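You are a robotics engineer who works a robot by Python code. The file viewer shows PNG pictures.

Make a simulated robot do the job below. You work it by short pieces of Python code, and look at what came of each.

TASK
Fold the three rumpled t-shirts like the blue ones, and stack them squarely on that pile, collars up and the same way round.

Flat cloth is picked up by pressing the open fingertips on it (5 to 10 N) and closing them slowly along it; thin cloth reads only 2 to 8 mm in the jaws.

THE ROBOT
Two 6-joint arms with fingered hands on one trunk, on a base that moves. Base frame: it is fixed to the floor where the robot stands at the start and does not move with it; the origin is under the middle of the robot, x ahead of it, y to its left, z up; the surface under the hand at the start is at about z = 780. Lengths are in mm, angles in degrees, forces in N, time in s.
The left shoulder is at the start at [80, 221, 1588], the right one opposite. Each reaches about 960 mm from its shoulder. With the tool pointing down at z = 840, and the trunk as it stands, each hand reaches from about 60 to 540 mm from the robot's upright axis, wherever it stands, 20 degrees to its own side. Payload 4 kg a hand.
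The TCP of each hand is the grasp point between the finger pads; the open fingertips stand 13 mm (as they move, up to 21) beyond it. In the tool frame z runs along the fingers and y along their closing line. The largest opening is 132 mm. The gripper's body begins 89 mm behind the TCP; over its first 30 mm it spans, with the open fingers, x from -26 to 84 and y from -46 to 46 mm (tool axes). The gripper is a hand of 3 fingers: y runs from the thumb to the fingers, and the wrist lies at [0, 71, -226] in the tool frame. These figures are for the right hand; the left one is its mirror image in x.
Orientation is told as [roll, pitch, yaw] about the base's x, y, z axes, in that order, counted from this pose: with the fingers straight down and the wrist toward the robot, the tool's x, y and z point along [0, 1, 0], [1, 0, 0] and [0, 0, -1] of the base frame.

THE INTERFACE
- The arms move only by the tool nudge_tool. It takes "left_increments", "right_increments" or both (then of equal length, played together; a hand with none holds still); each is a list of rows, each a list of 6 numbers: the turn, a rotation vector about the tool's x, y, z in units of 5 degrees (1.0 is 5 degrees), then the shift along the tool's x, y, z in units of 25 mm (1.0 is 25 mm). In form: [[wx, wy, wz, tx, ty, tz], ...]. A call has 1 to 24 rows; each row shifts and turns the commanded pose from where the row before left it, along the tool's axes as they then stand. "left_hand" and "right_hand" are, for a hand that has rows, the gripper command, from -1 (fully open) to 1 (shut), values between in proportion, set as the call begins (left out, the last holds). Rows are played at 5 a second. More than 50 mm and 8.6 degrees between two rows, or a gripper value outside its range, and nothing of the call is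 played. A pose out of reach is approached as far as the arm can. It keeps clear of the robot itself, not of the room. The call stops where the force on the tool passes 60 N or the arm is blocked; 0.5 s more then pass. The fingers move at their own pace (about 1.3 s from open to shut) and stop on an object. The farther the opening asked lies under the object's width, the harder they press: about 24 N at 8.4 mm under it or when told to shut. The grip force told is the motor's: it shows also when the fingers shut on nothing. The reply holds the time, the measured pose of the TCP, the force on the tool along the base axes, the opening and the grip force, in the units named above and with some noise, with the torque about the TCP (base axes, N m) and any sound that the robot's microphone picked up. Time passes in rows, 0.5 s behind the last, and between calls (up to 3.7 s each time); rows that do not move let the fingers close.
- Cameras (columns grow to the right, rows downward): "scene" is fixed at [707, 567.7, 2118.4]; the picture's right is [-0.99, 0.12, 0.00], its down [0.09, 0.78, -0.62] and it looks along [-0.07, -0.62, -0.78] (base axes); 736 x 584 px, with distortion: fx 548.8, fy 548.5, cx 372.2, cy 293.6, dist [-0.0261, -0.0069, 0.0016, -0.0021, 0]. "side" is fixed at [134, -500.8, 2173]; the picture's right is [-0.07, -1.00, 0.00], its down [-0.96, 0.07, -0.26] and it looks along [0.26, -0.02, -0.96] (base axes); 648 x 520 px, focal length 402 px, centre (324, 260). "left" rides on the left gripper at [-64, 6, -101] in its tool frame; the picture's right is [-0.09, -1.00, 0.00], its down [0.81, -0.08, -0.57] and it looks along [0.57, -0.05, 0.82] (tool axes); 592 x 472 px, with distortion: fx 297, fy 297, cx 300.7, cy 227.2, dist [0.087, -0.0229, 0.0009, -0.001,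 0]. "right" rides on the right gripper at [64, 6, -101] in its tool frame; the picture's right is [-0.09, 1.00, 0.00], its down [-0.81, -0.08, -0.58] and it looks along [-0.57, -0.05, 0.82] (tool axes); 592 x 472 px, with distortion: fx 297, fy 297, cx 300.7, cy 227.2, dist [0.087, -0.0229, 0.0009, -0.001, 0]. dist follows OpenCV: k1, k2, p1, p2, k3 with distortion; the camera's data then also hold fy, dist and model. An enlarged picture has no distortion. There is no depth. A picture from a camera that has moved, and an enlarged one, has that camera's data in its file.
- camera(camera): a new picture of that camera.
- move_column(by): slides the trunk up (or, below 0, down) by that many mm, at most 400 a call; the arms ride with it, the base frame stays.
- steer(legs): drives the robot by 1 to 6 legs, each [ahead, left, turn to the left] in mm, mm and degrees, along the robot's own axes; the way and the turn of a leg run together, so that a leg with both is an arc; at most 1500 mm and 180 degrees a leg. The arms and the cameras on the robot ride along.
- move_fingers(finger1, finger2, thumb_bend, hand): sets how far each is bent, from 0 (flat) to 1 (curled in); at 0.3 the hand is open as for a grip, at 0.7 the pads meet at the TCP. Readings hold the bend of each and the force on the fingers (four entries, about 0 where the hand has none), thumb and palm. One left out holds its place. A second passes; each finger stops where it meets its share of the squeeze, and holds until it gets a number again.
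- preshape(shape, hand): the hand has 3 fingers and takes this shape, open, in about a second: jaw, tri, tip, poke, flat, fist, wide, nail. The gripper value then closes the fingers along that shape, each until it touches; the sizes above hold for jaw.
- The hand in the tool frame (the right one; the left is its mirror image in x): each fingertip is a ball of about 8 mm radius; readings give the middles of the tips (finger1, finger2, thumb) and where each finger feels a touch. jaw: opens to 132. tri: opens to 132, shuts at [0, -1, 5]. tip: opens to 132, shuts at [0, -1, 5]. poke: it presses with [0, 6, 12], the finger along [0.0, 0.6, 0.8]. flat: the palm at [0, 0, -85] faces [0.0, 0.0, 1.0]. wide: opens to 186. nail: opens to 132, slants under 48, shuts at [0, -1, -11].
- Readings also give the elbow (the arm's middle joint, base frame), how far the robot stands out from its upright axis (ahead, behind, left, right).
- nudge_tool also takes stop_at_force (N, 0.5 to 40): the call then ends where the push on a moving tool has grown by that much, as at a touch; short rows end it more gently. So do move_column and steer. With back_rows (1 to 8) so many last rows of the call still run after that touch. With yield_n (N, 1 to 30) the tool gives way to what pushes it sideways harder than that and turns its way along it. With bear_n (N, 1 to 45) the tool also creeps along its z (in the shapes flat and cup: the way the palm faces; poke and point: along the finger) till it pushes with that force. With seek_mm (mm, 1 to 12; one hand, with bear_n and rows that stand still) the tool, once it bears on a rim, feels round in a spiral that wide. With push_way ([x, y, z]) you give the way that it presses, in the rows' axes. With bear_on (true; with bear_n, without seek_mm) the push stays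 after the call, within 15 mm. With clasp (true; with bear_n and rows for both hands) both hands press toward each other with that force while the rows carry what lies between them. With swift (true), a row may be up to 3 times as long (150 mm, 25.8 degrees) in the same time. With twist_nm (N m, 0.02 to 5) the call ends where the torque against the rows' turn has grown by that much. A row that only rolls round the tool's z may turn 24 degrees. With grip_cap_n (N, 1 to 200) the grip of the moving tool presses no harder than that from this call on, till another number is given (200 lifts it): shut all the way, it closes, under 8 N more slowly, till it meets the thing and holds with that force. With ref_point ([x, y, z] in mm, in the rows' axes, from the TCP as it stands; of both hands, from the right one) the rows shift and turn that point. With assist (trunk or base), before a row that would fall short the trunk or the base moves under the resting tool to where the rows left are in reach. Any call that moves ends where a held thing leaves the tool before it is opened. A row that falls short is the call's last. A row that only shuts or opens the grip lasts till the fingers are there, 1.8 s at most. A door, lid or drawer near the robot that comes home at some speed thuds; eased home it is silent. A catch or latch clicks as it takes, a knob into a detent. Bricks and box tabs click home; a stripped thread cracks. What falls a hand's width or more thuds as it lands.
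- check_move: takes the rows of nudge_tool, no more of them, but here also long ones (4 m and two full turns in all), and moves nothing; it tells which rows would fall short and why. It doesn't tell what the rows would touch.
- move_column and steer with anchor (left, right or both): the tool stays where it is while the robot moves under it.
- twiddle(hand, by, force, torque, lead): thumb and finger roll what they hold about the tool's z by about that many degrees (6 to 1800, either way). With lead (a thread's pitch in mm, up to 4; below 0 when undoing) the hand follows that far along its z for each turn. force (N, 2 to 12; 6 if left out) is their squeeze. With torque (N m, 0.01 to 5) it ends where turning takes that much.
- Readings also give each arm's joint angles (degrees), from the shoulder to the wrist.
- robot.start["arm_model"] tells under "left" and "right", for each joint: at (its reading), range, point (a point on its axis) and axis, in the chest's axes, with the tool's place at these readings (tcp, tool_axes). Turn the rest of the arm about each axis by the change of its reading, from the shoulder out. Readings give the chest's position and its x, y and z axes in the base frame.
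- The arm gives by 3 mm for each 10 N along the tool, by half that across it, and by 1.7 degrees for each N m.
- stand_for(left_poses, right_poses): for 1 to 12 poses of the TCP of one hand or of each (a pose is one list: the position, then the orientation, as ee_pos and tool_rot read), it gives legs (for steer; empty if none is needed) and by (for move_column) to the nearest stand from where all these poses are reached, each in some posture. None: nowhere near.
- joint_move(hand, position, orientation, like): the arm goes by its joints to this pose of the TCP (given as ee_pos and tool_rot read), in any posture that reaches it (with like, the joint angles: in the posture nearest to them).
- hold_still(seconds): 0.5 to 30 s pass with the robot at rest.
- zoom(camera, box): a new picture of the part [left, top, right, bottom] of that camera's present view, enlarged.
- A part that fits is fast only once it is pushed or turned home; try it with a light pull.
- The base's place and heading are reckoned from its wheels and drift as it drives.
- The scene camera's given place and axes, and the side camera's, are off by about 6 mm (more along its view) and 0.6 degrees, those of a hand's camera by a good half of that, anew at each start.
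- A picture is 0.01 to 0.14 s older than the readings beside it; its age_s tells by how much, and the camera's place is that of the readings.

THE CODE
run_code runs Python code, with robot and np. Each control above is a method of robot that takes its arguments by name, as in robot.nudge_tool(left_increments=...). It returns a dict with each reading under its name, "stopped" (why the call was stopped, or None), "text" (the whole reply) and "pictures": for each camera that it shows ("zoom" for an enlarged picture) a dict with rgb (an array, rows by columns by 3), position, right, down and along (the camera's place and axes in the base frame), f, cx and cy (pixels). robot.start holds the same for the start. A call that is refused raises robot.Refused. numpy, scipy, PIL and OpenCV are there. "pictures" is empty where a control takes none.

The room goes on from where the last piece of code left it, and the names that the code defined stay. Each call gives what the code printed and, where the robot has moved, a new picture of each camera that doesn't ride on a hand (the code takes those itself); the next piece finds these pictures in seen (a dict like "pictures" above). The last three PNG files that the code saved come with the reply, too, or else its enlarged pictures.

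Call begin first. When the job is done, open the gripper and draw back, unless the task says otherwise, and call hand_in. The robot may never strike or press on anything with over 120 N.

Request:
begin()

```text
The code runs in /workdir/runs/start0.
time_s: 0.0
left_ee_pos: [637.4, 260.6, 1010.9]
left_tool_rot: [0.0, 0.1, 0.1]
left_ft_force: [0.8, 0.0, 0.2]
left_moment: [0.0, 0.0, 0.03]
left_gripper_width: 131.8
left_finger_force: 0.0
left_shape: jaw
left_bend: [0.3, 0.3, 0.3]
left_finger forces: [0.1, 0.1, 0.0, 0.1, 0.0, 0.0]
left_fingertips: [[-11.9, 74.0, 4.9], [11.6, 73.5, 5.0], [0.3, -74.8, 4.7]]
left_joint angles: [3.7, 48.1, 0.0, 26.7, -2.6, -114.7, -3.9]
left_elbow: [383.2, 238.8, 1364.0]
right_ee_pos: [635.8, -249.9, 1011.4]
right_tool_rot: [0.0, -0.3, 0.0]
right_ft_force: [-0.1, -0.3, -1.0]
right_moment: [-0.01, 0.03, 0.03]
right_gripper_width: 131.8
right_finger_force: 0.1
right_shape: jaw
right_bend: [0.3, 0.3, 0.3]
right_finger forces: [0.0, 0.0, 0.0, 0.1, 0.1, 0.0]
right_fingertips: [[11.8, 73.5, 4.2], [-12.1, 73.6, 5.1], [-0.1, -75.5, 3.9]]
right_joint angles: [2.7, 46.2, 0.0, 30.5, -1.9, -116.1, -2.9]
right_elbow: [375.8, -235.1, 1353.7]
trunk travel left (down, up): [-840.0, 0.0]
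robot x, y, heading: [-2.3, 1.6, -0.1]
stands out: [765.0, 290.0, 303.0, 296.0]
chest position: [5.8, 0.1, 1588.0]
chest axes: [[1.0, 0.0, -0.0039], [0.0, 1.0, 0.0], [0.0039, 0.0, 1.0]]
at 0 s; pictures: scene, side
```

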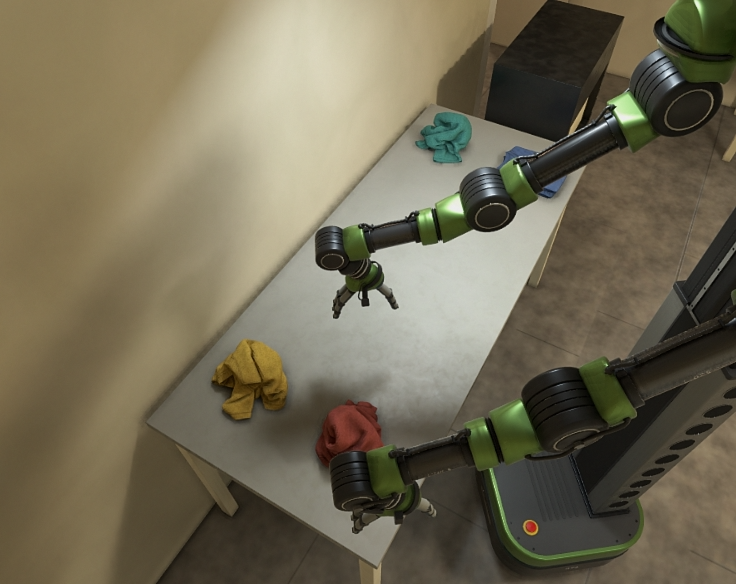

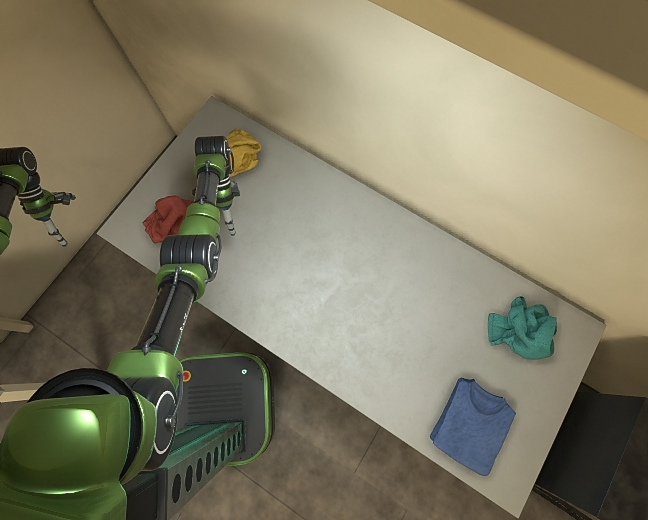

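```python
import pprint
s=robot.start
print({k:(v if k not in('pictures','text') else '...') for k,v in s.items()})
for k,p in s['pictures'].items():
    print(k,{a:b for a,b in p.items() if a!='rgb'})
r=robot.zoom(camera='side',box=[410,360,540,490])
r=robot.zoom(camera='scene',box=[400,90,600,230])
import os
print(os.getcwd(), os.listdir('.'))
```

```text
{'stopped': None, 'text': '...', 'time_s': 0.0, 'left_ee_pos': [637.4, 260.6, 1010.9], 'left_tool_rot': [0.0, 0.1, 0.1], 'left_ft_force': [0.8, 0.0, 0.2], 'left_moment': [0.0, 0.0, 0.03], 'left_gripper_width': 131.8, 'left_finger_force': 0.0, 'left_shape': 'jaw', 'left_bend': [0.3, 0.3, 0.3], 'left_finger forces': [0.1, 0.1, 0.0, 0.1, 0.0, 0.0], 'left_fingertips': [[-11.9, 74.0, 4.9], [11.6, 73.5, 5.0], [0.3, -74.8, 4.7]], 'left_joint angles': [3.7, 48.1, 0.0, 26.7, -2.6, -114.7, -3.9], 'left_elbow': [383.2, 238.8, 1364.0], 'right_ee_pos': [635.8, -249.9, 1011.4], 'right_tool_rot': [0.0, -0.3, 0.0], 'right_ft_force': [-0.1, -0.3, -1.0], 'right_moment': [-0.01, 0.03, 0.03], 'right_gripper_width': 131.8, 'right_finger_force': 0.1, 'right_shape': 'jaw', 'right_bend': [0.3, 0.3, 0.3], 'right_finger forces': [0.0, 0.0, 0.0, 0.1, 0.1, 0.0], 'right_fingertips': [[11.8, 73.5, 4.2], [-12.1, 73.6, 5.1], [-0.1, -75.5, 3.9]], 'right_joint angles': [2.7, 46.2, 0.0, 30.5, -1.9, -116.1, -2.9], 'right_elbow': [375.8, -235.1, 1353.7], 'trunk travel left (down, up)': [-840.0, 0.0], 'robot x, y, heading': [-2.3, 1.6, -0.1], 'stands out': [765.0, 290.0, 303.0, 296.0], 'chest position': [5.8, 0.1, 1588.0], 'chest axes': [[1.0, 0.0, -0.0039], [0.0, 1.0, 0.0], [0.0039, 0.0, 1.0]], 'pictures': '...', 'arm_model': {'left': {'at': [3.69, 48.14, 0.0, 26.73, -2.6, -114.65, -3.92], 'range': [[-107.0, 107.0], [-66.0, 124.0], [0.0, 0.0], [2.0, 147.0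], [-164.0, 164.0], [-115.0, 115.0], [-172.0, 172.0]], 'point': [[73.4, 220.8, 104.0], [73.8, 220.8, 0.4], [157.7, 226.2, -74.3], [378.7, 240.4, -220.3], [474.5, 246.6, -285.2], [698.7, 261.0, -345.0], [654.1, 261.0, -398.9]], 'axis': [[-0.0039, 0.0, 1.0], [0.0644, -0.9979, 0.0002], [0.0, 0.0, 0.0], [0.0644, -0.9979, 0.0002], [-0.9643, -0.0622, 0.2572], [0.0527, -0.9977, -0.0436], [0.638, 0.0001, 0.7701]], 'slides': [False, False, False, False, False, False, False], 'tcp': [629.4, 261.0, -571.0], 'tool_axes': [[0.0, 1.0, -0.0001], [1.0, 0.0, 0.0063], [0.0063, -0.0001, -1.0]]}, 'right': {'at': [2.67, 46.2, 0.0, 30.5, -1.91, -116.14, -2.9], 'range': [[-107.0, 107.0], [-66.0, 124.0], [0.0, 0.0], [2.0, 147.0], [-164.0, 164.0], [-115.0, 115.0], [-172.0, 172.0]], 'point': [[73.4, -220.9, 104.0], [73.8, -220.9, 0.4], [155.2, -224.7, -77.1], [371.3, -234.7, -230.6], [469.2, -239.3, -292.3], [695.5, -249.8, -344.9], [651.2, -249.8, -399.1]], 'axis': [[0.0039, 0.0, -1.0], [-0.0466, -0.9989, -0.0002], [0.0, 0.0, 0.0], [-0.0466, -0.9989, -0.0002], [0.973, -0.0453, -0.2263], [-0.039, -0.9987, 0.0323], [-0.6328, -0.0003, -0.7743]], 'slides': [False, False, False, False, False, False, False], 'tcp': [627.7, -249.9, -571.4], 'tool_axes': [[-0.0002, 1.0, -0.0003], [0.9999, 0.0002, 0.013], [0.013, -0.0003, -0.9999]]}}}
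scene {'position': array([ 707. ,  567.7, 2118.4]), 'right': array([-0.9928,  0.1197,  0.    ]), 'down': array([ 0.0939,  0.7787, -0.6203]), 'along': array([-0.0742, -0.6158, -0.7844]), 'f': 548.8, 'cx': 372.2, 'cy': 293.6, 'fy': 548.5, 'dist': array([-0.0261, -0.0069,  0.0016, -0.0021,  0.    ]), 'model': 'radial', 'age_s': 0.08}
right {'position': array([ 639.2, -183.7, 1112. ]), 'right': array([ 0.9956, -0.0938,  0.0053]), 'down': array([-0.0798, -0.8143,  0.575 ]), 'along': array([-0.0496, -0.5729, -0.8181]), 'f': 297.0, 'cx': 300.7, 'cy': 227.2, 'fy': 297.0, 'dist': array([ 0.087 , -0.0229,  0.0009, -0.001 ,  0.    ]), 'model': 'radial', 'age_s': 0.1}
left {'position': array([ 644.6,  194.2, 1111.9]), 'right': array([-0.9957, -0.0927,  0.0012]), 'down': array([-0.0751,  0.8143,  0.5755]), 'along': array([-0.0543,  0.5729, -0.8178]), 'f': 297.0, 'cx': 300.7, 'cy': 227.2, 'fy': 297.0, 'dist': array([ 0.087 , -0.0229,  0.0009, -0.001 ,  0.    ]), 'model': 'radial', 'age_s': 0.088}
side {'position': array([ 134. , -500.8, 2173. ]), 'right': array([-0.0695, -0.9976,  0.    ]), 'down': array([-0.9622,  0.067 , -0.264 ]), 'along': array([ 0.2633, -0.0183, -0.9645]), 'f': 401.9, 'cx': 324.0, 'cy': 260.0, 'age_s': 0.074}
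/workdir/runs/start0 ['now.json', '.link', '.new', '.mark', '.shown', 'printed.txt', 'pics']
at 0 s; pictures: 002_zoom.png, 003_zoom.png
```

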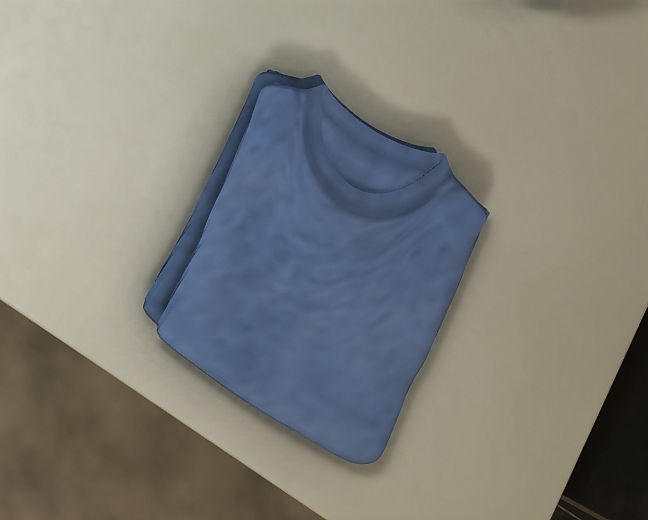

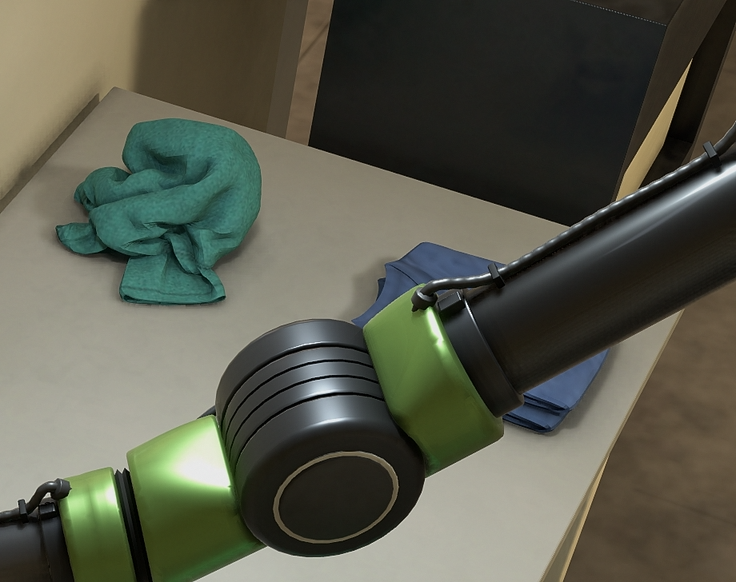

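```python
lib = r'''
import numpy as np, cv2
from PIL import Image, ImageDraw
from scipy.spatial.transform import Rotation as Rot
def Kd(p):
    K=np.array([[p['f'],0,p['cx']],[0,p.get('fy',p['f']),p['cy']],[0,0,1.]])
    d=np.array(p.get('dist',np.zeros(5)),float)
    return K,d
def camR(p): return np.array([p['right'],p['down'],p['along']],float)
def ray(p,uv):
    K,d=Kd(p)
    n=cv2.undistortPoints(np.array(uv,float).reshape(-1,1,2),K,d).reshape(-1,2)
    v=np.c_[n,np.ones(len(n))]@camR(p)
    return v/np.linalg.norm(v,axis=1,keepdims=True)
def px2w(p,uv,z=780):
    v=ray(p,uv); o=np.array(p['position'],float)
    t=(z-o[2])/v[:,2]
    return np.squeeze(o+v*t[:,None])
def w2px(p,P):
    P=np.array(P,float).reshape(-1,3)
    c=(P-np.array(p['position']))@camR(p).T
    K,d=Kd(p)
    x=c[:,0]/c[:,2]; y=c[:,1]/c[:,2]
    r2=x*x+y*y
    k=1+d[0]*r2+d[1]*r2*r2+d[4]*r2**3
    xd=x*k+2*d[2]*x*y+d[3]*(r2+2*x*x); yd=y*k+d[2]*(r2+2*y*y)+2*d[3]*x*y
    uv=np.c_[K[0,0]*xd+K[0,2],K[1,1]*yd+K[1,2]]
    uv[(c[:,2]<=1)|(r2>2.6)]=-1e4
    return np.squeeze(uv)
def tri(obs):
    A=np.zeros((3,3));b=np.zeros(3)
    for p,uv in obs:
        v=ray(p,uv)[0];M=np.eye(3)-np.outer(v,v);A+=M;b+=M@np.array(p['position'])
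    X=np.linalg.solve(A,b)
    res=[np.linalg.norm(np.cross(X-np.array(p['position']),ray(p,uv)[0])) for p,uv in obs]
    return X,res
'''
open('lib0.py','w').write(lib); exec(lib)
S0=robot.start['pictures']['side']; C0=robot.start['pictures']['scene']
print(px2w(S0,[[213,95],[97,234],[519,517],[605,323]]))
print(px2w(C0,[[147,421],[376,567],[432,103]]))
print(tri([(S0,[213,95]),(C0,[147,421])]),tri([(S0,[97,234]),(C0,[376,567])]),tri([(S0,[605,323]),(C0,[432,103])]))
r=robot.zoom(camera='side',box=[90,80,290,280])
r=robot.zoom(camera='scene',box=[190,320,400,490])
r=robot.zoom(camera='side',box=[470,280,580,370])
```

```text
[[ 1236.4151552   -127.02099557   780.        ]
 [  670.3711373    294.38198914   780.        ]
 [ -340.09172267 -1065.5709954    780.        ]
 [  222.4602244  -1477.53392933   780.        ]]
[[ 1220.14482777  -129.43939543   780.        ]
 [  664.68981103   292.73634355   780.        ]
 [  197.54630177 -1495.19771447   780.        ]]
(array([1221.93210293, -128.13482397,  789.80143496]), [np.float64(5.771409629051427), np.float64(5.771409629051505)]) (array([666.68464496, 292.65951725, 784.61446115]), [np.float64(2.1087327728862304), np.float64(2.108732772886475)]) (array([  214.85924566, -1449.37994788,   813.84941104]), [np.float64(6.427761829507498), np.float64(6.4277618295076095)])
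at 0 s; pictures: 004_zoom.png, 005_zoom.png, 006_zoom.png
```

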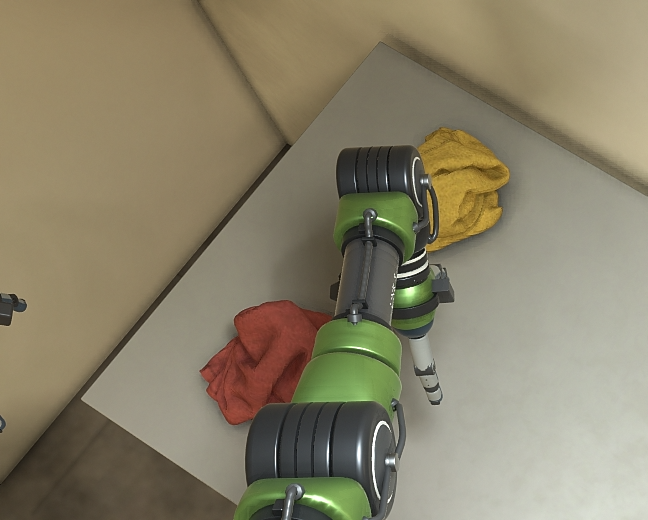

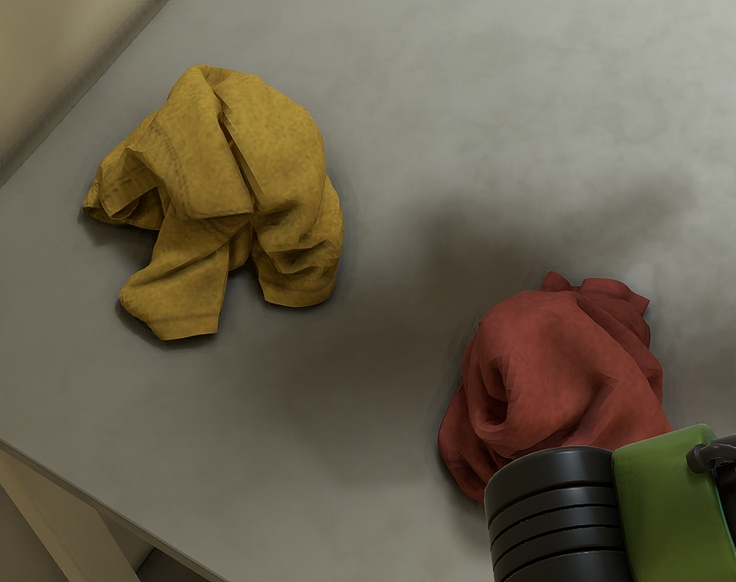

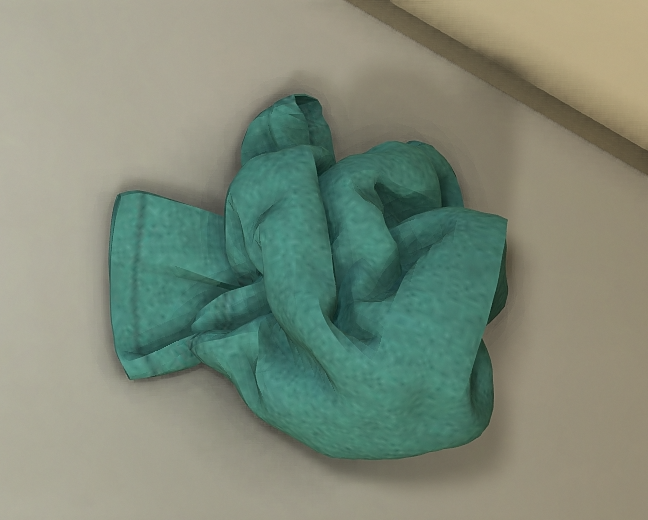

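```python
import time
lib1 = r'''
TH=np.radians(-36.6)
TX=np.array([np.cos(TH),np.sin(TH),0]); TY=np.array([-np.sin(TH),np.cos(TH),0]); TO=np.array([163.,-386.,0])
RT=np.array([TX,TY,[0,0,1.]]).T
def t2w(P): return np.array(P,float)@RT.T+TO
def w2t(P): return (np.array(P,float)-TO)@RT
def px2t(p,uv,z=780): return w2t(px2w(p,uv,z))
def t2px(p,P): return w2px(p,t2w(P))
R0=np.array([[0,1,0],[1,0,0],[0,0,-1.]]).T
def rpy2R(r): return Rot.from_euler('xyz',r,degrees=True).as_matrix()@R0
def R2rpy(R): return Rot.from_matrix(R@R0.T).as_euler('xyz',degrees=True)
def ortho(p,xr=(-50,750),yr=(-900,900),s=1.0,z=785,grid=50,name=None,marks=None):
    # table frame view: up = +X (away from robot), left = +Y
    xs=np.arange(xr[1],xr[0],-1/s); ys=np.arange(yr[1],yr[0],-1/s)
    Y,X=np.meshgrid(ys,xs)
    uv=t2px(p,np.c_[X.ravel(),Y.ravel(),np.full(X.size,z)]).reshape(X.shape+(2,)).astype(np.float32)
    im=cv2.remap(np.ascontiguousarray(p['rgb']),uv[...,0],uv[...,1],cv2.INTER_CUBIC)
    if name is None: return im
    return gridsave(im,xr,yr,s,grid,name,marks)
def gridsave(im,xr,yr,s,grid,name,marks=None):
    I=Image.fromarray(im).convert('RGB'); d=ImageDraw.Draw(I,'RGBA')
    if grid:
        for x in range(int(np.ceil(xr[0]/grid))*grid,int(xr[1])+1,grid):
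            v=(xr[1]-x)*s; d.line([(0,v),(I.width,v)],fill=(255,255,255,45)); d.text((2,v-10),str(x),fill=(255,255,0,255))
        for y in range(int(np.ceil(yr[0]/grid))*grid,int(yr[1])+1,grid):
            u=(yr[1]-y)*s; d.line([(u,0),(u,I.height)],fill=(255,255,255,45)); d.text((u+2,2),str(y),fill=(255,255,0,255))
    for m in (marks or []):
        u=(yr[1]-m[1])*s; v=(xr[1]-m[0])*s; d.ellipse([u-3,v-3,u+3,v+3],outline=(255,0,255,255))
    I.save(name); return im
AM=robot.start['arm_model']
def fk(h,q,pts=False):
    m=AM[h]; R=np.eye(3); t=np.zeros(3); P=[];A=[]
    for i in range(7):
        a=np.array(m['axis'][i]); p=np.array(m['point'][i])
        P.append(R@p+t); A.append(R@a)
        if i==2: continue
        Ri=Rot.from_rotvec(a/np.linalg.norm(a)*np.radians(q[i]-m['at'][i])).as_matrix()
        t=t+R@(p-Ri@p); R=R@Ri
    pos=R@np.array(m['tcp'])+t; Rt=R@np.array(m['tool_axes']).T
    return (pos,Rt,np.array(P),np.array(A)) if pts else (pos,Rt)
def ik(h,pos,R,q0,it=60):
    q=np.array(q0,float); rg=np.array(AM[h]['range'])
    for k in range(it):
        p,Rc,P,A=fk(h,q,True)
        e=np.r_[(pos-p),200*Rot.from_matrix(R@Rc.T).as_rotvec()]
        if np.linalg.norm(e)<0.3: break
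        J=np.array([np.r_[np.cross(A[i],p-P[i]),200*A[i]] for i in range(7)]).T
        dq=np.degrees(J.T@np.linalg.solve(J@J.T+25*np.eye(6),e))
        dq*=min(1,20/np.abs(dq).max())
        q=np.clip(q+dq,rg[:,0],rg[:,1])
    return q,np.linalg.norm(e)
'''
open('lib1.py','w').write(lib1); exec(lib1)
print(w2t(px2w(S0,[[213,95],[97,234],[519,517],[605,323]])), w2t([0,0,0]))
ortho(S0,xr=(-700,800),yr=(-1100,1100),s=0.55,grid=100,name='a.png')
z=robot.zoom(camera='side',box=[410,360,540,490])['pictures']['zoom']
print({a:b for a,b in z.items() if a!='rgb'})
ortho(z,xr=(0,400),yr=(-850,-450),s=2,z=810,name='b.png');
```

```text
[[ 707.3467202   847.90968716  780.        ]
 [   1.66574903  848.72984358  780.        ]
 [   1.28630518 -845.52727018  780.        ]
 [ 698.53538776 -840.85084837  780.        ]] [-361.00205019  212.7028908     0.        ]
{'position': array([ 134. , -500.8, 2173. ]), 'right': array([-0.0695, -0.9976,  0.    ]), 'down': array([-0.9622,  0.067 , -0.264 ]), 'along': array([ 0.2633, -0.0183, -0.9645]), 'f': 1607.5, 'cx': -280.0, 'cy': -400.0, 'age_s': 0.074}
at 0 s; pictures: a.png, b.png
```

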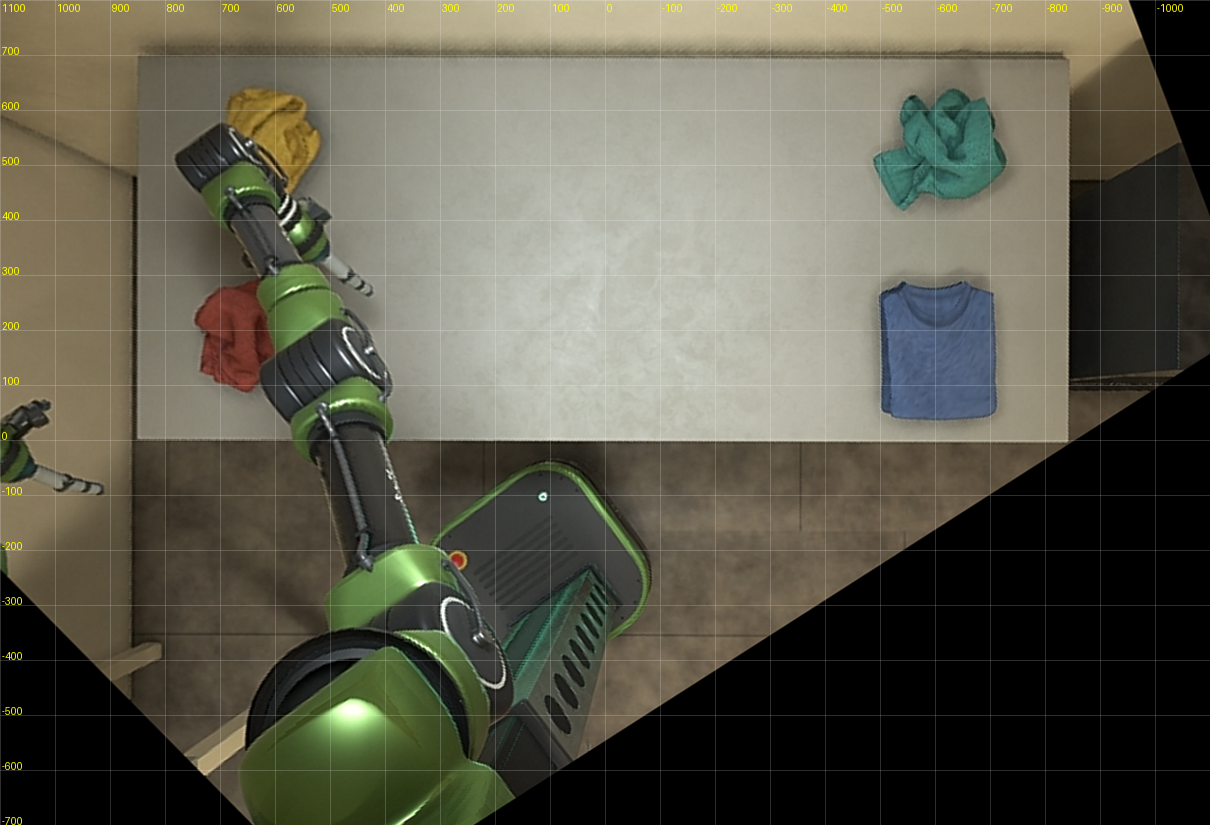

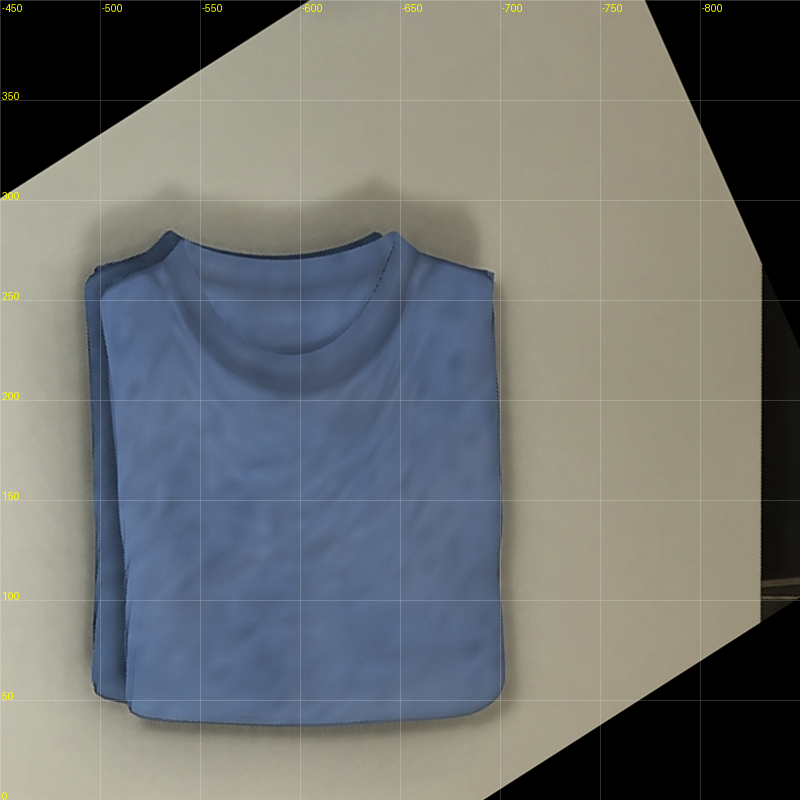

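```python
t0=time.time()
rng=np.random.default_rng(0)
def ikm(h,pos,R,n=6):
    out=[]
    rg=np.array(AM[h]['range'])
    seeds=[[0,30,0,70,0,-90,0],[0,30,0,70,0,-10,150],[0,30,0,70,0,-10,-150],[0,30,0,70,40,-50,-90],[0,30,0,70,-40,-50,90],[0,30,0,70,90,50,0],[0,30,0,70,-90,50,0]]
    for q0 in seeds:
        q,e=ik(h,pos,R,q0,40)
        if e<1: out.append(q); break
    return out
for cz in (1588,1400):
  for yaw in (0,45,90,135,180,-135,-90,-45):
    line=''
    for x in range(200,950,75):
        o=ikm('right',np.array([x,-150,790-cz]),rpy2R([0,0,yaw]))
        line+=('%4d/%4d/%4d '%(o[0][4],o[0][5],o[0][6]) if o else '      -        ')
    print(cz,yaw,line)
print(time.time()-t0)
```

```text
1588 0   12/ -98/  17    9/-100/  13    7/ -99/  10    6/ -90/   7       -              -              -              -              -              -        
1588 45   -6/ -99/  -9  -12/ -99/ -17  -15/ -97/ -21  -17/ -89/ -22       -              -              -              -              -              -        
1588 90  -24/ -91/ -34  -31/ -87/ -45  -34/ -83/ -51  -37/ -78/ -53       -              -              -              -              -              -        
1588 135  -40/ -73/ -58  -45/ -63/ -73  -46/ -58/ -82  -47/ -53/ -86  -49/ -48/ -85       -              -              -              -              -        
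1588 180  -52/ -40/ -89  -41/ -27/-118  -29/ -25/-137  -22/ -24/-148  -20/ -21/-152  -39/  -9/-133       -              -              -              -        
1588 -135   49/ -24/ 110   45/ -32/ 108   43/ -36/ 109   43/ -37/ 109   46/ -36/ 104       -              -              -              -              -        
1588 -90   45/ -64/  66   44/ -67/  69   43/ -68/  70   44/ -67/  69   47/ -61/  62       -              -              -              -              -        
1588 -45   30/ -86/  42   29/ -89/  42   28/ -90/  41   28/ -85/  38       -              -              -              -              -              -        
1400 0       -              -              -              -              -              -              -              -              -              -        
1400 45       -              -              -              -              -         -22/-115/ -36       -              -              -              -        
1400 90       -         -34/-114/ -63  -37/-110/ -71  -38/-107/ -75  -38/-103/ -77  -38/ -98/ -76  -38/ -87/ -69       -              -              -        
1400 135  -38/ -95/ -77  -39/ -86/ -94  -38/ -81/-105  -36/ -79/-111  -35/ -76/-114  -35/ -72/-114  -36/ -66/-112       -              -              -        
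1400 180  -36/ -59/-114  -22/ -52/-142  -15/ -53/-156  -10/ -55/-162   -8/ -55/-166   -7/ -53/-168   -6/ -48/-169   -7/ -37/-168       -              -        
1400 -135   26/ -45/ 137   27/ -56/ 133   27/ -62/ 133   27/ -65/ 133   28/ -65/ 133   28/ -63/ 131   30/ -58/ 127   36/ -46/ 117       -              -        
1400 -90   40/ -85/  86   40/ -90/  90   40/ -93/  92   40/ -93/  93   40/ -92/  92   40/ -89/  89   40/ -81/  83       -              -              -        
1400 -45   33/-112/  58       -              -              -              -          30/-110/  51       -              -              -              -        
30.94201421737671
at 0 s; pictures: none, as the robot has not moved
```

```python
lib2 = r'''
def rod(a,th):
    a=np.asarray(a,float); a=a/np.linalg.norm(a); K=np.array([[0,-a[2],a[1]],[a[2],0,-a[0]],[-a[1],a[0],0]])
    return np.eye(3)+np.sin(th)*K+(1-np.cos(th))*K@K
def Rx(d): return rod([1,0,0],np.radians(d))
def Ry(d): return rod([0,1,0],np.radians(d))
def Rz(d): return rod([0,0,1],np.radians(d))
def ori(yaw,lean=0,side=0):
    # table frame; fingers down with yaw, then leaned: lean>0 fingers point away from robot (+X), side>0 fingers point to +Y
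    return Ry(-lean)@Rx(side)@Rz(yaw)@R0
# odometry -> true (camera) correction, in table frame
CORR={'d':np.zeros(3),'th':0.0}
def o2t(P):
    return (w2t(P))@Rz(CORR['th']).T+CORR['d']
def t2o(P):
    return t2w((np.array(P,float)-CORR['d'])@Rz(CORR['th']))
def Ro2t(R): return Rz(CORR['th'])@RT.T@R
def Rt2o(R): return RT@Rz(-CORR['th'])@R
ST={'last':robot.start}
def upd(r):
    if 'left_ee_pos' in r: ST['last']=r
    return r
def pose(h,r=None):
    r=r or ST['last']
    return o2t(r[h+'_ee_pos']),Ro2t(rpy2R(r[h+'_tool_rot']))
def base(r=None):
    r=r or ST['last']; b=r['robot x, y, heading']
    p=o2t([b[0],b[1],0]); return np.array([p[0],p[1],b[2]-np.degrees(TH)+CORR['th']])
def chest(r=None):
    r=r or ST['last']
    return o2t(r['chest position']),Ro2t(np.array(r['chest axes']).T)
def show(r=None):
    r=r or ST['last']
    print('t=%.1f'%r['time_s'],'stopped:',r['stopped'],'base',base(r).round(1),'chestz',r['chest position'][2])
    for h in('left','right'):
        p,R=pose(h,r)
        print(' ',h,p.round(1),'rpy',R2rpy(R).round(0),'F',(RT.T@np.array(r[h+'_ft_force'])).round(1),'w',r[h+'_gripper_width'],'g',r[h+'_finger_force'],'q',np.round(r[h+'_joint angles']).astype(int)[[0,1,3,4,5,6]])
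    for k in r:
        if 'sound' in k or 'heard' in k or 'mic' in k: print('  SOUND',k,r[k])
def aik(h,pos,R,qref=None):
    # analytic ik in chest frame; returns list of joint solutions (deg) with limit margin
    m=AM[h]; at=np.array(m['at']); P=np.array(m['point']); A=np.array(m['axis'],float)
    A=A/np.maximum(np.linalg.norm(A,axis=1,keepdims=True),1e-9)
    T0=np.array(m['tool_axes']).T; wl=T0.T@(P[5]-np.array(m['tcp']))
    W=pos+R@wl; S=P[1]; d=W-S; d0=P[5]-S
    u=P[3]-S; f=P[5]-P[3]; L1=np.linalg.norm(u); L2=np.linalg.norm(f); D=np.linalg.norm(d)
    c=(D*D-L1*L1-L2*L2)/(2*L1*L2)
    if c>1 or c<-1: return []
    def sang(a,b,ax):
        a=a-ax*(a@ax); b=b-ax*(b@ax); return np.arctan2(np.cross(a,b)@ax,a@b)
    t4=np.arccos(c)-sang(u,f,A[3])
    d1=u+rod(A[3],t4)@f
    t1=sang(d0,d,A[0]); R1=rod(A[0],t1)
    t2=sang(d1,R1.T@d,A[1])
    Ra=R1@rod(A[1],t2)@rod(A[3],t4)
    M=Ra.T@R@T0.T
    g=M@A[6]; out=[]
    a0=sang(A[4],A[6],A[5]); ang=np.arccos(np.clip(g@A[4],-1,1))
    rg=np.array(m['range'])
    for sgn in(1,-1):
        t6=sgn*ang-a0; v=rod(A[5],t6)@A[6]; t5=sang(v,g,A[4])
        N=(rod(A[4],t5)@rod(A[5],t6)).T@M; t7=sang(A[5],N@A[5],A[6])
        q=at+np.degrees([t1,t2,0,t4,t5,t6,t7]); q=(q+180)%360-180
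        mg=np.minimum(q-rg[:,0],rg[:,1]-q); mg[2]=999
        out.append((q,mg.min()))
    if qref is not None: out.sort(key=lambda o:np.abs(o[0]-np.array(qref)).sum())
    else: out.sort(key=lambda o:-o[1])
    return out
def tik(h,p,R,qref=None,ch=None):
    cp,cR=ch or chest()
    return aik(h,cR.T@(np.array(p,float)-cp),cR.T@R,qref)
def mkchest(X,Y,hd=0,z=1588): return (np.array([X+8,Y,z],float),Rz(hd))
def interp(p0,R0_,p1,R1_,n,ease=False):
    rv=Rot.from_matrix(R0_.T@R1_).as_rotvec(); out=[]
    for i in range(1,n+1):
        s=i/n
        if ease: s=0.5-0.5*np.cos(np.pi*s)
        out.append((p0+(p1-p0)*s,R0_@Rot.from_rotvec(rv*s).as_matrix()))
    return out
def torows(p,R,path):
    rows=[]
    for p1,R1 in path:
        rows.append(list(np.degrees(Rot.from_matrix(R.T@R1).as_rotvec())/5)+list(R.T@(p1-p)/25)); p,R=p1,R1
    return [[float(x) for x in r] for r in rows]
def plan(L=None,Rr=None,step=35,rot=7):
    # L,Rr: lists of waypoints (pos,R or None); equal count
    W={h:w for h,w in(('left',L),('right',Rr)) if w is not None}
    cur={h:pose(h) for h in W}; paths={h:[] for h in W}
    for i in range(max(len(w) for w in W.values())):
        n=1;tg={}
        for h,w in W.items():
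            p,R=w[min(i,len(w)-1)]
            p=cur[h][0] if p is None else np.array(p,float); R=cur[h][1] if R is None else R; tg[h]=(p,R)
            n=max(n,int(np.ceil(np.linalg.norm(p-cur[h][0])/step-0.02)),int(np.ceil(np.degrees(Rot.from_matrix(cur[h][1].T@R).magnitude())/rot-0.02)))
        for h in W: paths[h]+=interp(*cur[h],*tg[h],n); cur[h]=tg[h]
    return paths
WALL=705
def vet(paths,ch=None,verbose=True):
    ok=True; cp,cR=ch or chest()
    for h,pa in paths.items():
        q=np.array(ST['last'][h+'_joint angles']); worst=999
        for i,(p,R) in enumerate(pa):
            s=tik(h,p,R,q,ch)
            if not s: print('VET',h,'row',i,'out of reach',p.round()); ok=False; break
            q1,mg=s[0]
            if mg<-0.5: print('VET',h,'row',i,'limit',p.round(),q1.round()); ok=False; break
            if np.abs(q1-q).max()>50: print('VET',h,'row',i,'jump',q.round(),q1.round()); ok=False; break
            q=q1; worst=min(worst,mg)
            sx=1 if h=='right' else -1
            for loc,rad in(([0,71,-226],75),([sx*70,6,-105],28),([0,0,-120],55),([0,0,0],10)):
                w=p+R@np.array(loc)
                if w[0]+rad>WALL: print('VET',h,'row',i,'wall',w.round()); ok=False; break
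                if loc[2]<0 and w[0]>-rad and w[2]-rad<780: print('VET',h,'row',i,'table',w.round()); ok=False; break
            if not ok: break
    return ok
def play(paths,lh=None,rh=None,chunk=24,check=True,**kw):
    if check and not vet(paths): raise Exception('vet failed')
    n=len(next(iter(paths.values()))); i=0
    while i<n:
        a={}
        for h,pa in paths.items(): a[h+'_increments']=torows(*pose(h),pa[i:i+chunk])
        if lh is not None and 'left' in paths: a['left_hand']=lh
        if rh is not None and 'right' in paths: a['right_hand']=rh
        r=upd(robot.nudge_tool(**a,**kw)); i+=chunk
        if r['stopped']: print('STOPPED',r['stopped']); break
    return r
def mv(L=None,R=None,step=35,rot=7,**kw):
    if isinstance(L,tuple): L=[L]
    if isinstance(R,tuple): R=[R]
    return play(plan(L,R,step,rot),**kw)
def drive(X,Y,hd=0,**kw):
    b=base(); legs=[]
    if abs(hd-b[2])>0.7: legs.append([0,0,float(hd-b[2])]); h=hd
    else: h=b[2]
    d=Rz(-h)@np.array([X-b[0],Y-b[1],0])
    if np.linalg.norm(d)>3: legs.append([float(d[0]),float(d[1]),0])
    return upd(robot.steer(legs=legs,**kw))
def column(z): return upd(robot.move_column(by=float(z-ST['last']['chest position'][2])))
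def cam(c):
    p=robot.camera(camera=c)['pictures'][c]
    return fixcam(c,p)
def fixcam(c,p):
    p=dict(p)
    if c in('left','right'):
        p['position']=t2w(o2t(p['position']))
        for k in('right','down','along'): p[k]=RT@Ro2t(np.array(p[k]))
    return p
def zoom(c,box):
    return fixcam(c,robot.zoom(camera=c,box=[int(round(b)) for b in box])['pictures']['zoom'])
def save(p,name,s=1):
    I=Image.fromarray(p['rgb'] if isinstance(p,dict) else p)
    if s!=1: I=I.resize((int(I.width*s),int(I.height*s)),Image.LANCZOS)
    I.save(name)
'''
open('lib2.py','w').write(lib2); exec(lib2)
show()
for h in('left','right'): print(tik(h,*pose(h)))
t0=time.time()
r=drive(-330,-250,0); show(); print(time.time()-t0)
print(r['text'])
```

```text
t=0.0 stopped: None base [-363.8  212.6   36.5] chestz 1588.0
  left [  -4.7  802.  1010.9] rpy [ 0.  0. 37.] F [0.6 0.5 0.2] w 131.8 g 0.0 q [   4   48   27   -3 -115   -4]
  right [ 298.4  391.2 1011.4] rpy [ 0. -0. 37.] F [ 0.1 -0.3 -1. ] w 131.8 g 0.1 q [   3   46   30   -2 -116   -3]
[]
[(array([   2.66355124,   49.94090661,    0.        ,   22.65550232,
         -1.83471231, -112.2607853 ,   -2.74403323]), np.float64(2.73921469872748)), (array([  2.66355124,  49.94090661,   0.        ,  22.65550232,
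       178.16985722, 112.25025465, 177.25932858]), np.float64(-14.169857218959805))]
t=5.2 stopped: None base [-3.325e+02 -2.450e+02 -2.000e-01] chestz 1587.0
  left [ 305.4   13.4 1010.5] rpy [ 0.  0. -0.] F [ 0.3 -0.2  0.3] w 131.8 g 0.1 q [   4   48   26   -3 -114   -4]
  right [ 300.8 -496.1 1010.8] rpy [ 0. -0. -0.] F [-0.5  0.1  0.1] w 131.8 g 0.0 q [   3   46   30   -2 -116   -3]
4.161589622497559
time_s: 5.2
left_ee_pos: [416.2, -557.3, 1010.5]
left_tool_rot: [0.0, 0.1, -36.9]
left_ft_force: [0.1, -0.3, 0.3]
left_moment: [0.0, 0.02, -0.01]
left_gripper_width: 131.8
left_finger_force: 0.1
left_shape: jaw
left_bend: [0.3, 0.3, 0.3]
left_finger forces: [0.0, 0.0, 0.0, 0.0, 0.0, 0.0]
left_fingertips: [[-11.9, 74.0, 4.9], [11.6, 73.5, 5.0], [0.3, -74.8, 4.7]]
left_joint angles: [3.7, 48.4, 0.0, 26.2, -2.6, -114.4, -3.9]
left_elbow: [204.3, -420.7, 1368.1]
right_ee_pos: [108.7, -963.6, 1010.8]
right_tool_rot: [0.1, -0.1, -36.7]
right_ft_force: [-0.3, 0.4, 0.1]
right_moment: [0.02, 0.0, 0.0]
right_gripper_width: 131.8
right_finger_force: 0.0
right_shape: jaw
right_bend: [0.3, 0.3, 0.3]
right_finger forces: [0.1, 0.0, 0.0, 0.0, 0.0, 0.0]
right_fingertips: [[11.8, 73.5, 4.2], [-12.1, 73.6, 5.1], [-0.1, -75.5, 3.9]]
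right_joint angles: [2.7, 46.4, 0.0, 30.1, -1.9, -116.0, -2.9]
right_elbow: [-88.1, -796.2, 1357.0]
trunk travel left (down, up): [-840.0, 0.0]
robot x, y, heading: [-250.0, -384.4, -36.8]
stands out: [766.0, 290.0, 301.0, 297.0]
chest position: [-244.8, -387.6, 1587.0]
chest axes: [[0.8003, -0.5996, -0.004], [0.5996, 0.8003, 0.0009], [0.0026, -0.0031, 1.0]]
at 5 s; pictures: scene, side
```

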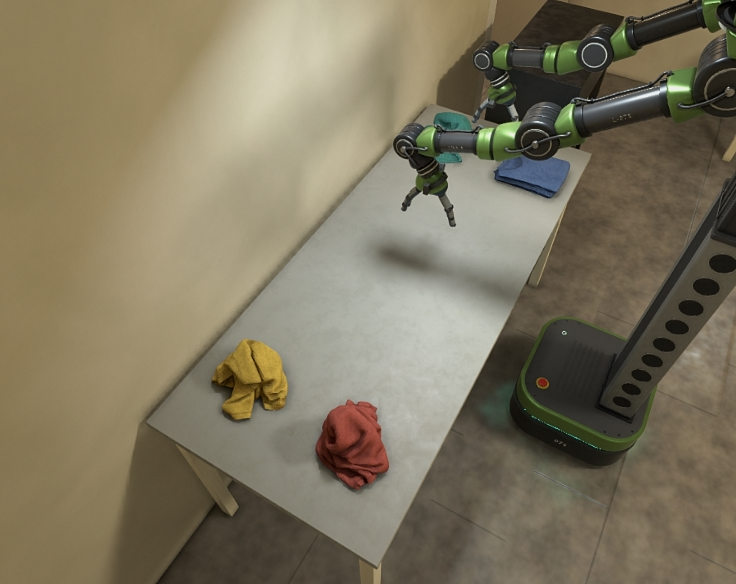

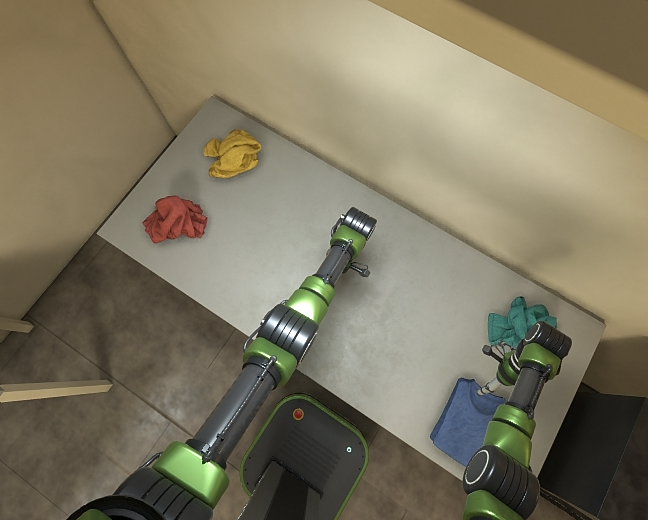

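```python
z=zoom('scene',[485,135,585,210]); save(z,'a.png')
r=mv(L=([150,50,1050],ori(0,25)),R=([120,-480,950],ori(0,20)))
show()
p=cam('right'); save(p,'b.png',1.5)
```

```text
VET left row 0 limit [ 280.   20. 1017.] [   4.   35.    0.   52.   -3. -123.   -5.]
VET right row 0 limit [ 271. -493. 1001.] [   3.   35.    0.   50.   -2. -121.   -3.]
Traceback (most recent call last):
  File "code6", line 3, in <module>
    r=mv(L=([150,50,1050],ori(0,25)),R=([120,-480,950],ori(0,20)))
Exception: vet failed
at 5 s; pictures: a.png
```

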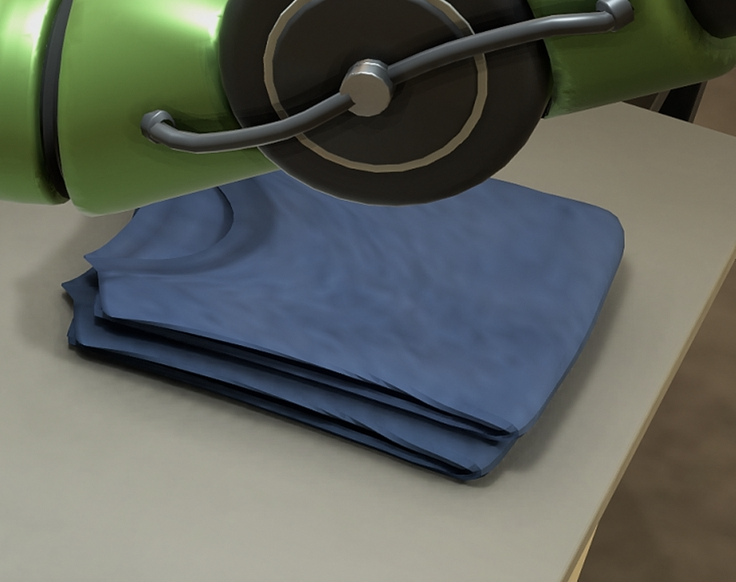

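```python
def tik(h,p,R,qref=None,ch=None):
    cp,cR=ch or chest()
    return aik(h,cR.T@(np.array(p,float)-cp)+np.array([0,0,3.5]),cR.T@R,qref)
r=mv(L=[([340,15,1030],ori(0,30)),([150,100,1050],ori(0,35))],R=[([340,-495,1030],ori(0,30)),([120,-440,930],ori(0,30))],check=False)
show()
p=cam('right'); save(p,'b.png',1.5)
z=zoom('scene',[485,135,585,210]); save(z,'a.png')
```

```text
t=6.0 stopped: None base [-3.326e+02 -2.449e+02 -2.000e-01] chestz 1587.8
  left [ 308.7   16.4 1012.6] rpy [-0. -3. -0.] F [0.1 0.5 0.1] w 131.8 g 0.1 q [   4   44   35   -2 -116   -4]
  right [ 304.4 -494.6 1010.6] rpy [ 0. -1. -0.] F [ 0.2 -0.2  0. ] w 131.8 g 0.1 q [   3   46   32   -2 -116   -3]
at 6 s; pictures: scene, side, b.png, a.png
```

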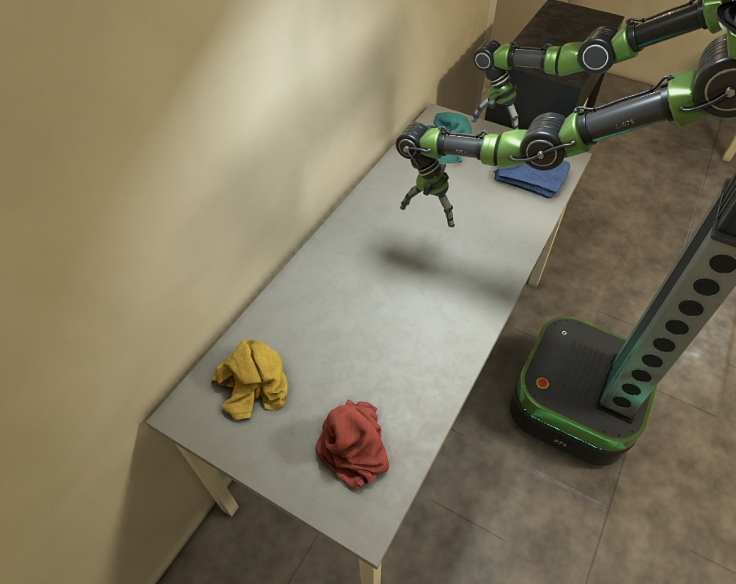

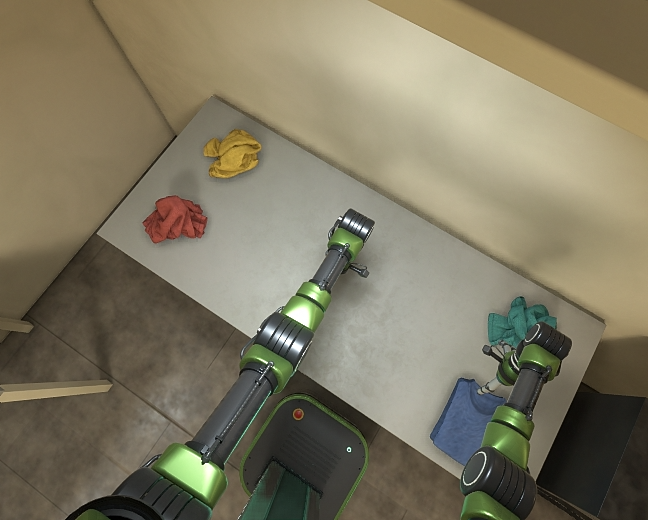

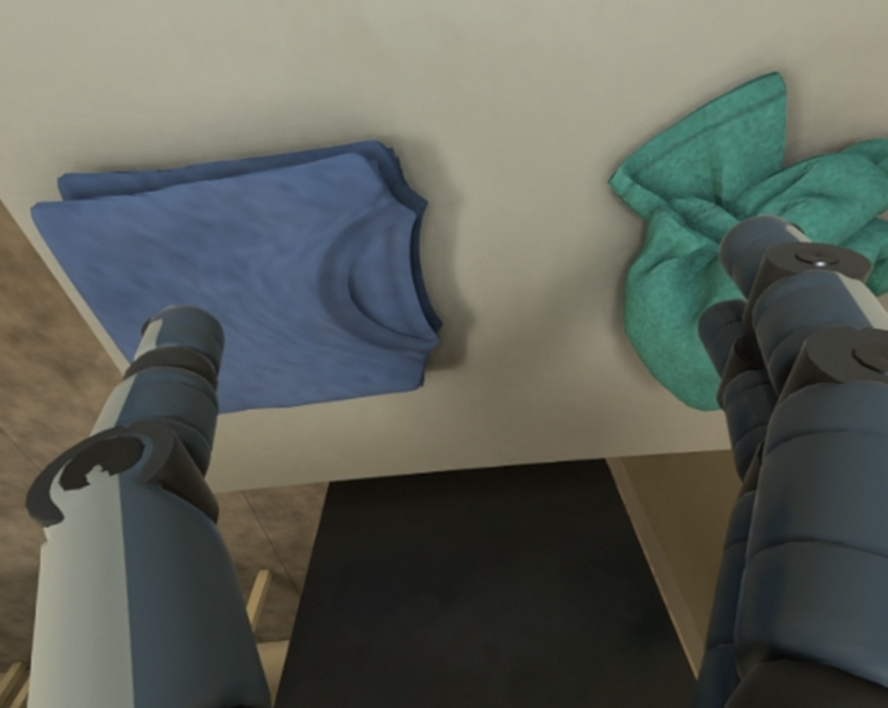

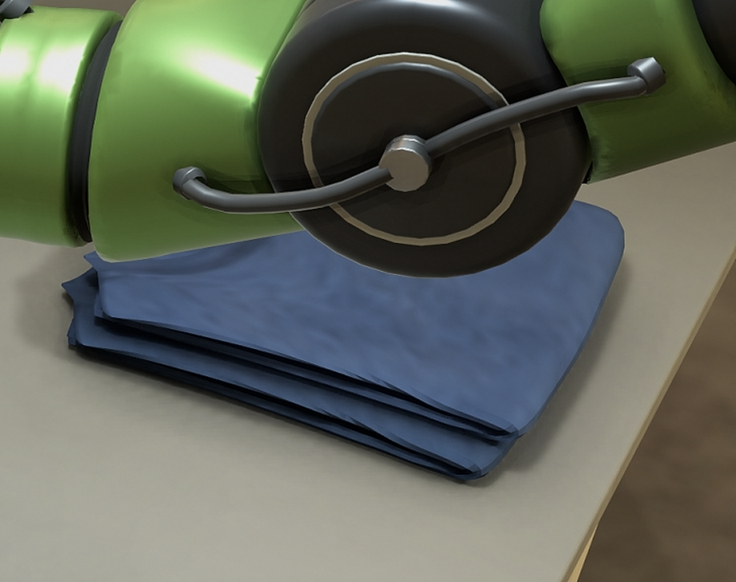

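```python
print([l for l in r['text'].split('\n') if not l.startswith(('left_','right_'))]); print([k for k in r if not k.startswith(('left_','right_'))])
WL=np.array([0,71,-226.])
def aboutwrist(h,R1):
    p,R=pose(h); return (p+R@WL-R1@WL,R1)
pa={}
for h in('left','right'):
    p,R=pose(h); pa[h]=[(p+R@WL-ori(0,a)@WL,ori(0,a)) for a in(6,12,18,24,30,36)]
r=play(pa,check=False); show()
```

```text
['time_s: 6.0', 'left hand out of reach, approached as far as the arm can: row 1 (row 1: joint 5 at its end (1 is at the shoulder); short by 4.0 mm and 3.0 degrees)', 'right hand out of reach, approached as far as the arm can: row 1 (row 1: joint 5 at its end (1 is at the shoulder); short by 7.0 mm and 5.0 degrees)', "left joints allow a turn about the tool's z of: [170.0, -170.0]", "right joints allow a turn about the tool's z of: [170.0, -170.0]", 'trunk travel left (down, up): [-840.0, 0.0]', 'robot x, y, heading: [-250.0, -384.3, -36.8]', 'stands out: [760.0, 290.0, 303.0, 296.0]', 'chest position: [-244.4, -385.6, 1587.8]', 'chest axes: [[0.8004, -0.5994, -0.0036], [0.5995, 0.8004, 0.0001], [0.0028, -0.0023, 1.0]]']
['stopped', 'text', 'time_s', 'left hand out of reach, approached as far as the arm can', 'right hand out of reach, approached as far as the arm can', "left joints allow a turn about the tool's z of", "right joints allow a turn about the tool's z of", 'trunk travel left (down, up)', 'robot x, y, heading', 'stands out', 'chest position', 'chest axes', 'pictures']
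t=8.5 stopped: None base [-3.326e+02 -2.449e+02 -2.000e-01] chestz 1587.8
  left [ 441.8   15.2 1019.8] rpy [  0. -36.  -0.] F [-0.1 -0.3  0.6] w 131.8 g 0.1 q [  4  43  37   0 -84  -4]
  right [ 446.1 -495.7 1014.6] rpy [ -0. -36.  -0.] F [0.1 0.2 0. ] w 131.8 g 0.0 q [  3  45  33   0 -82  -2]
at 9 s; pictures: scene, side
```

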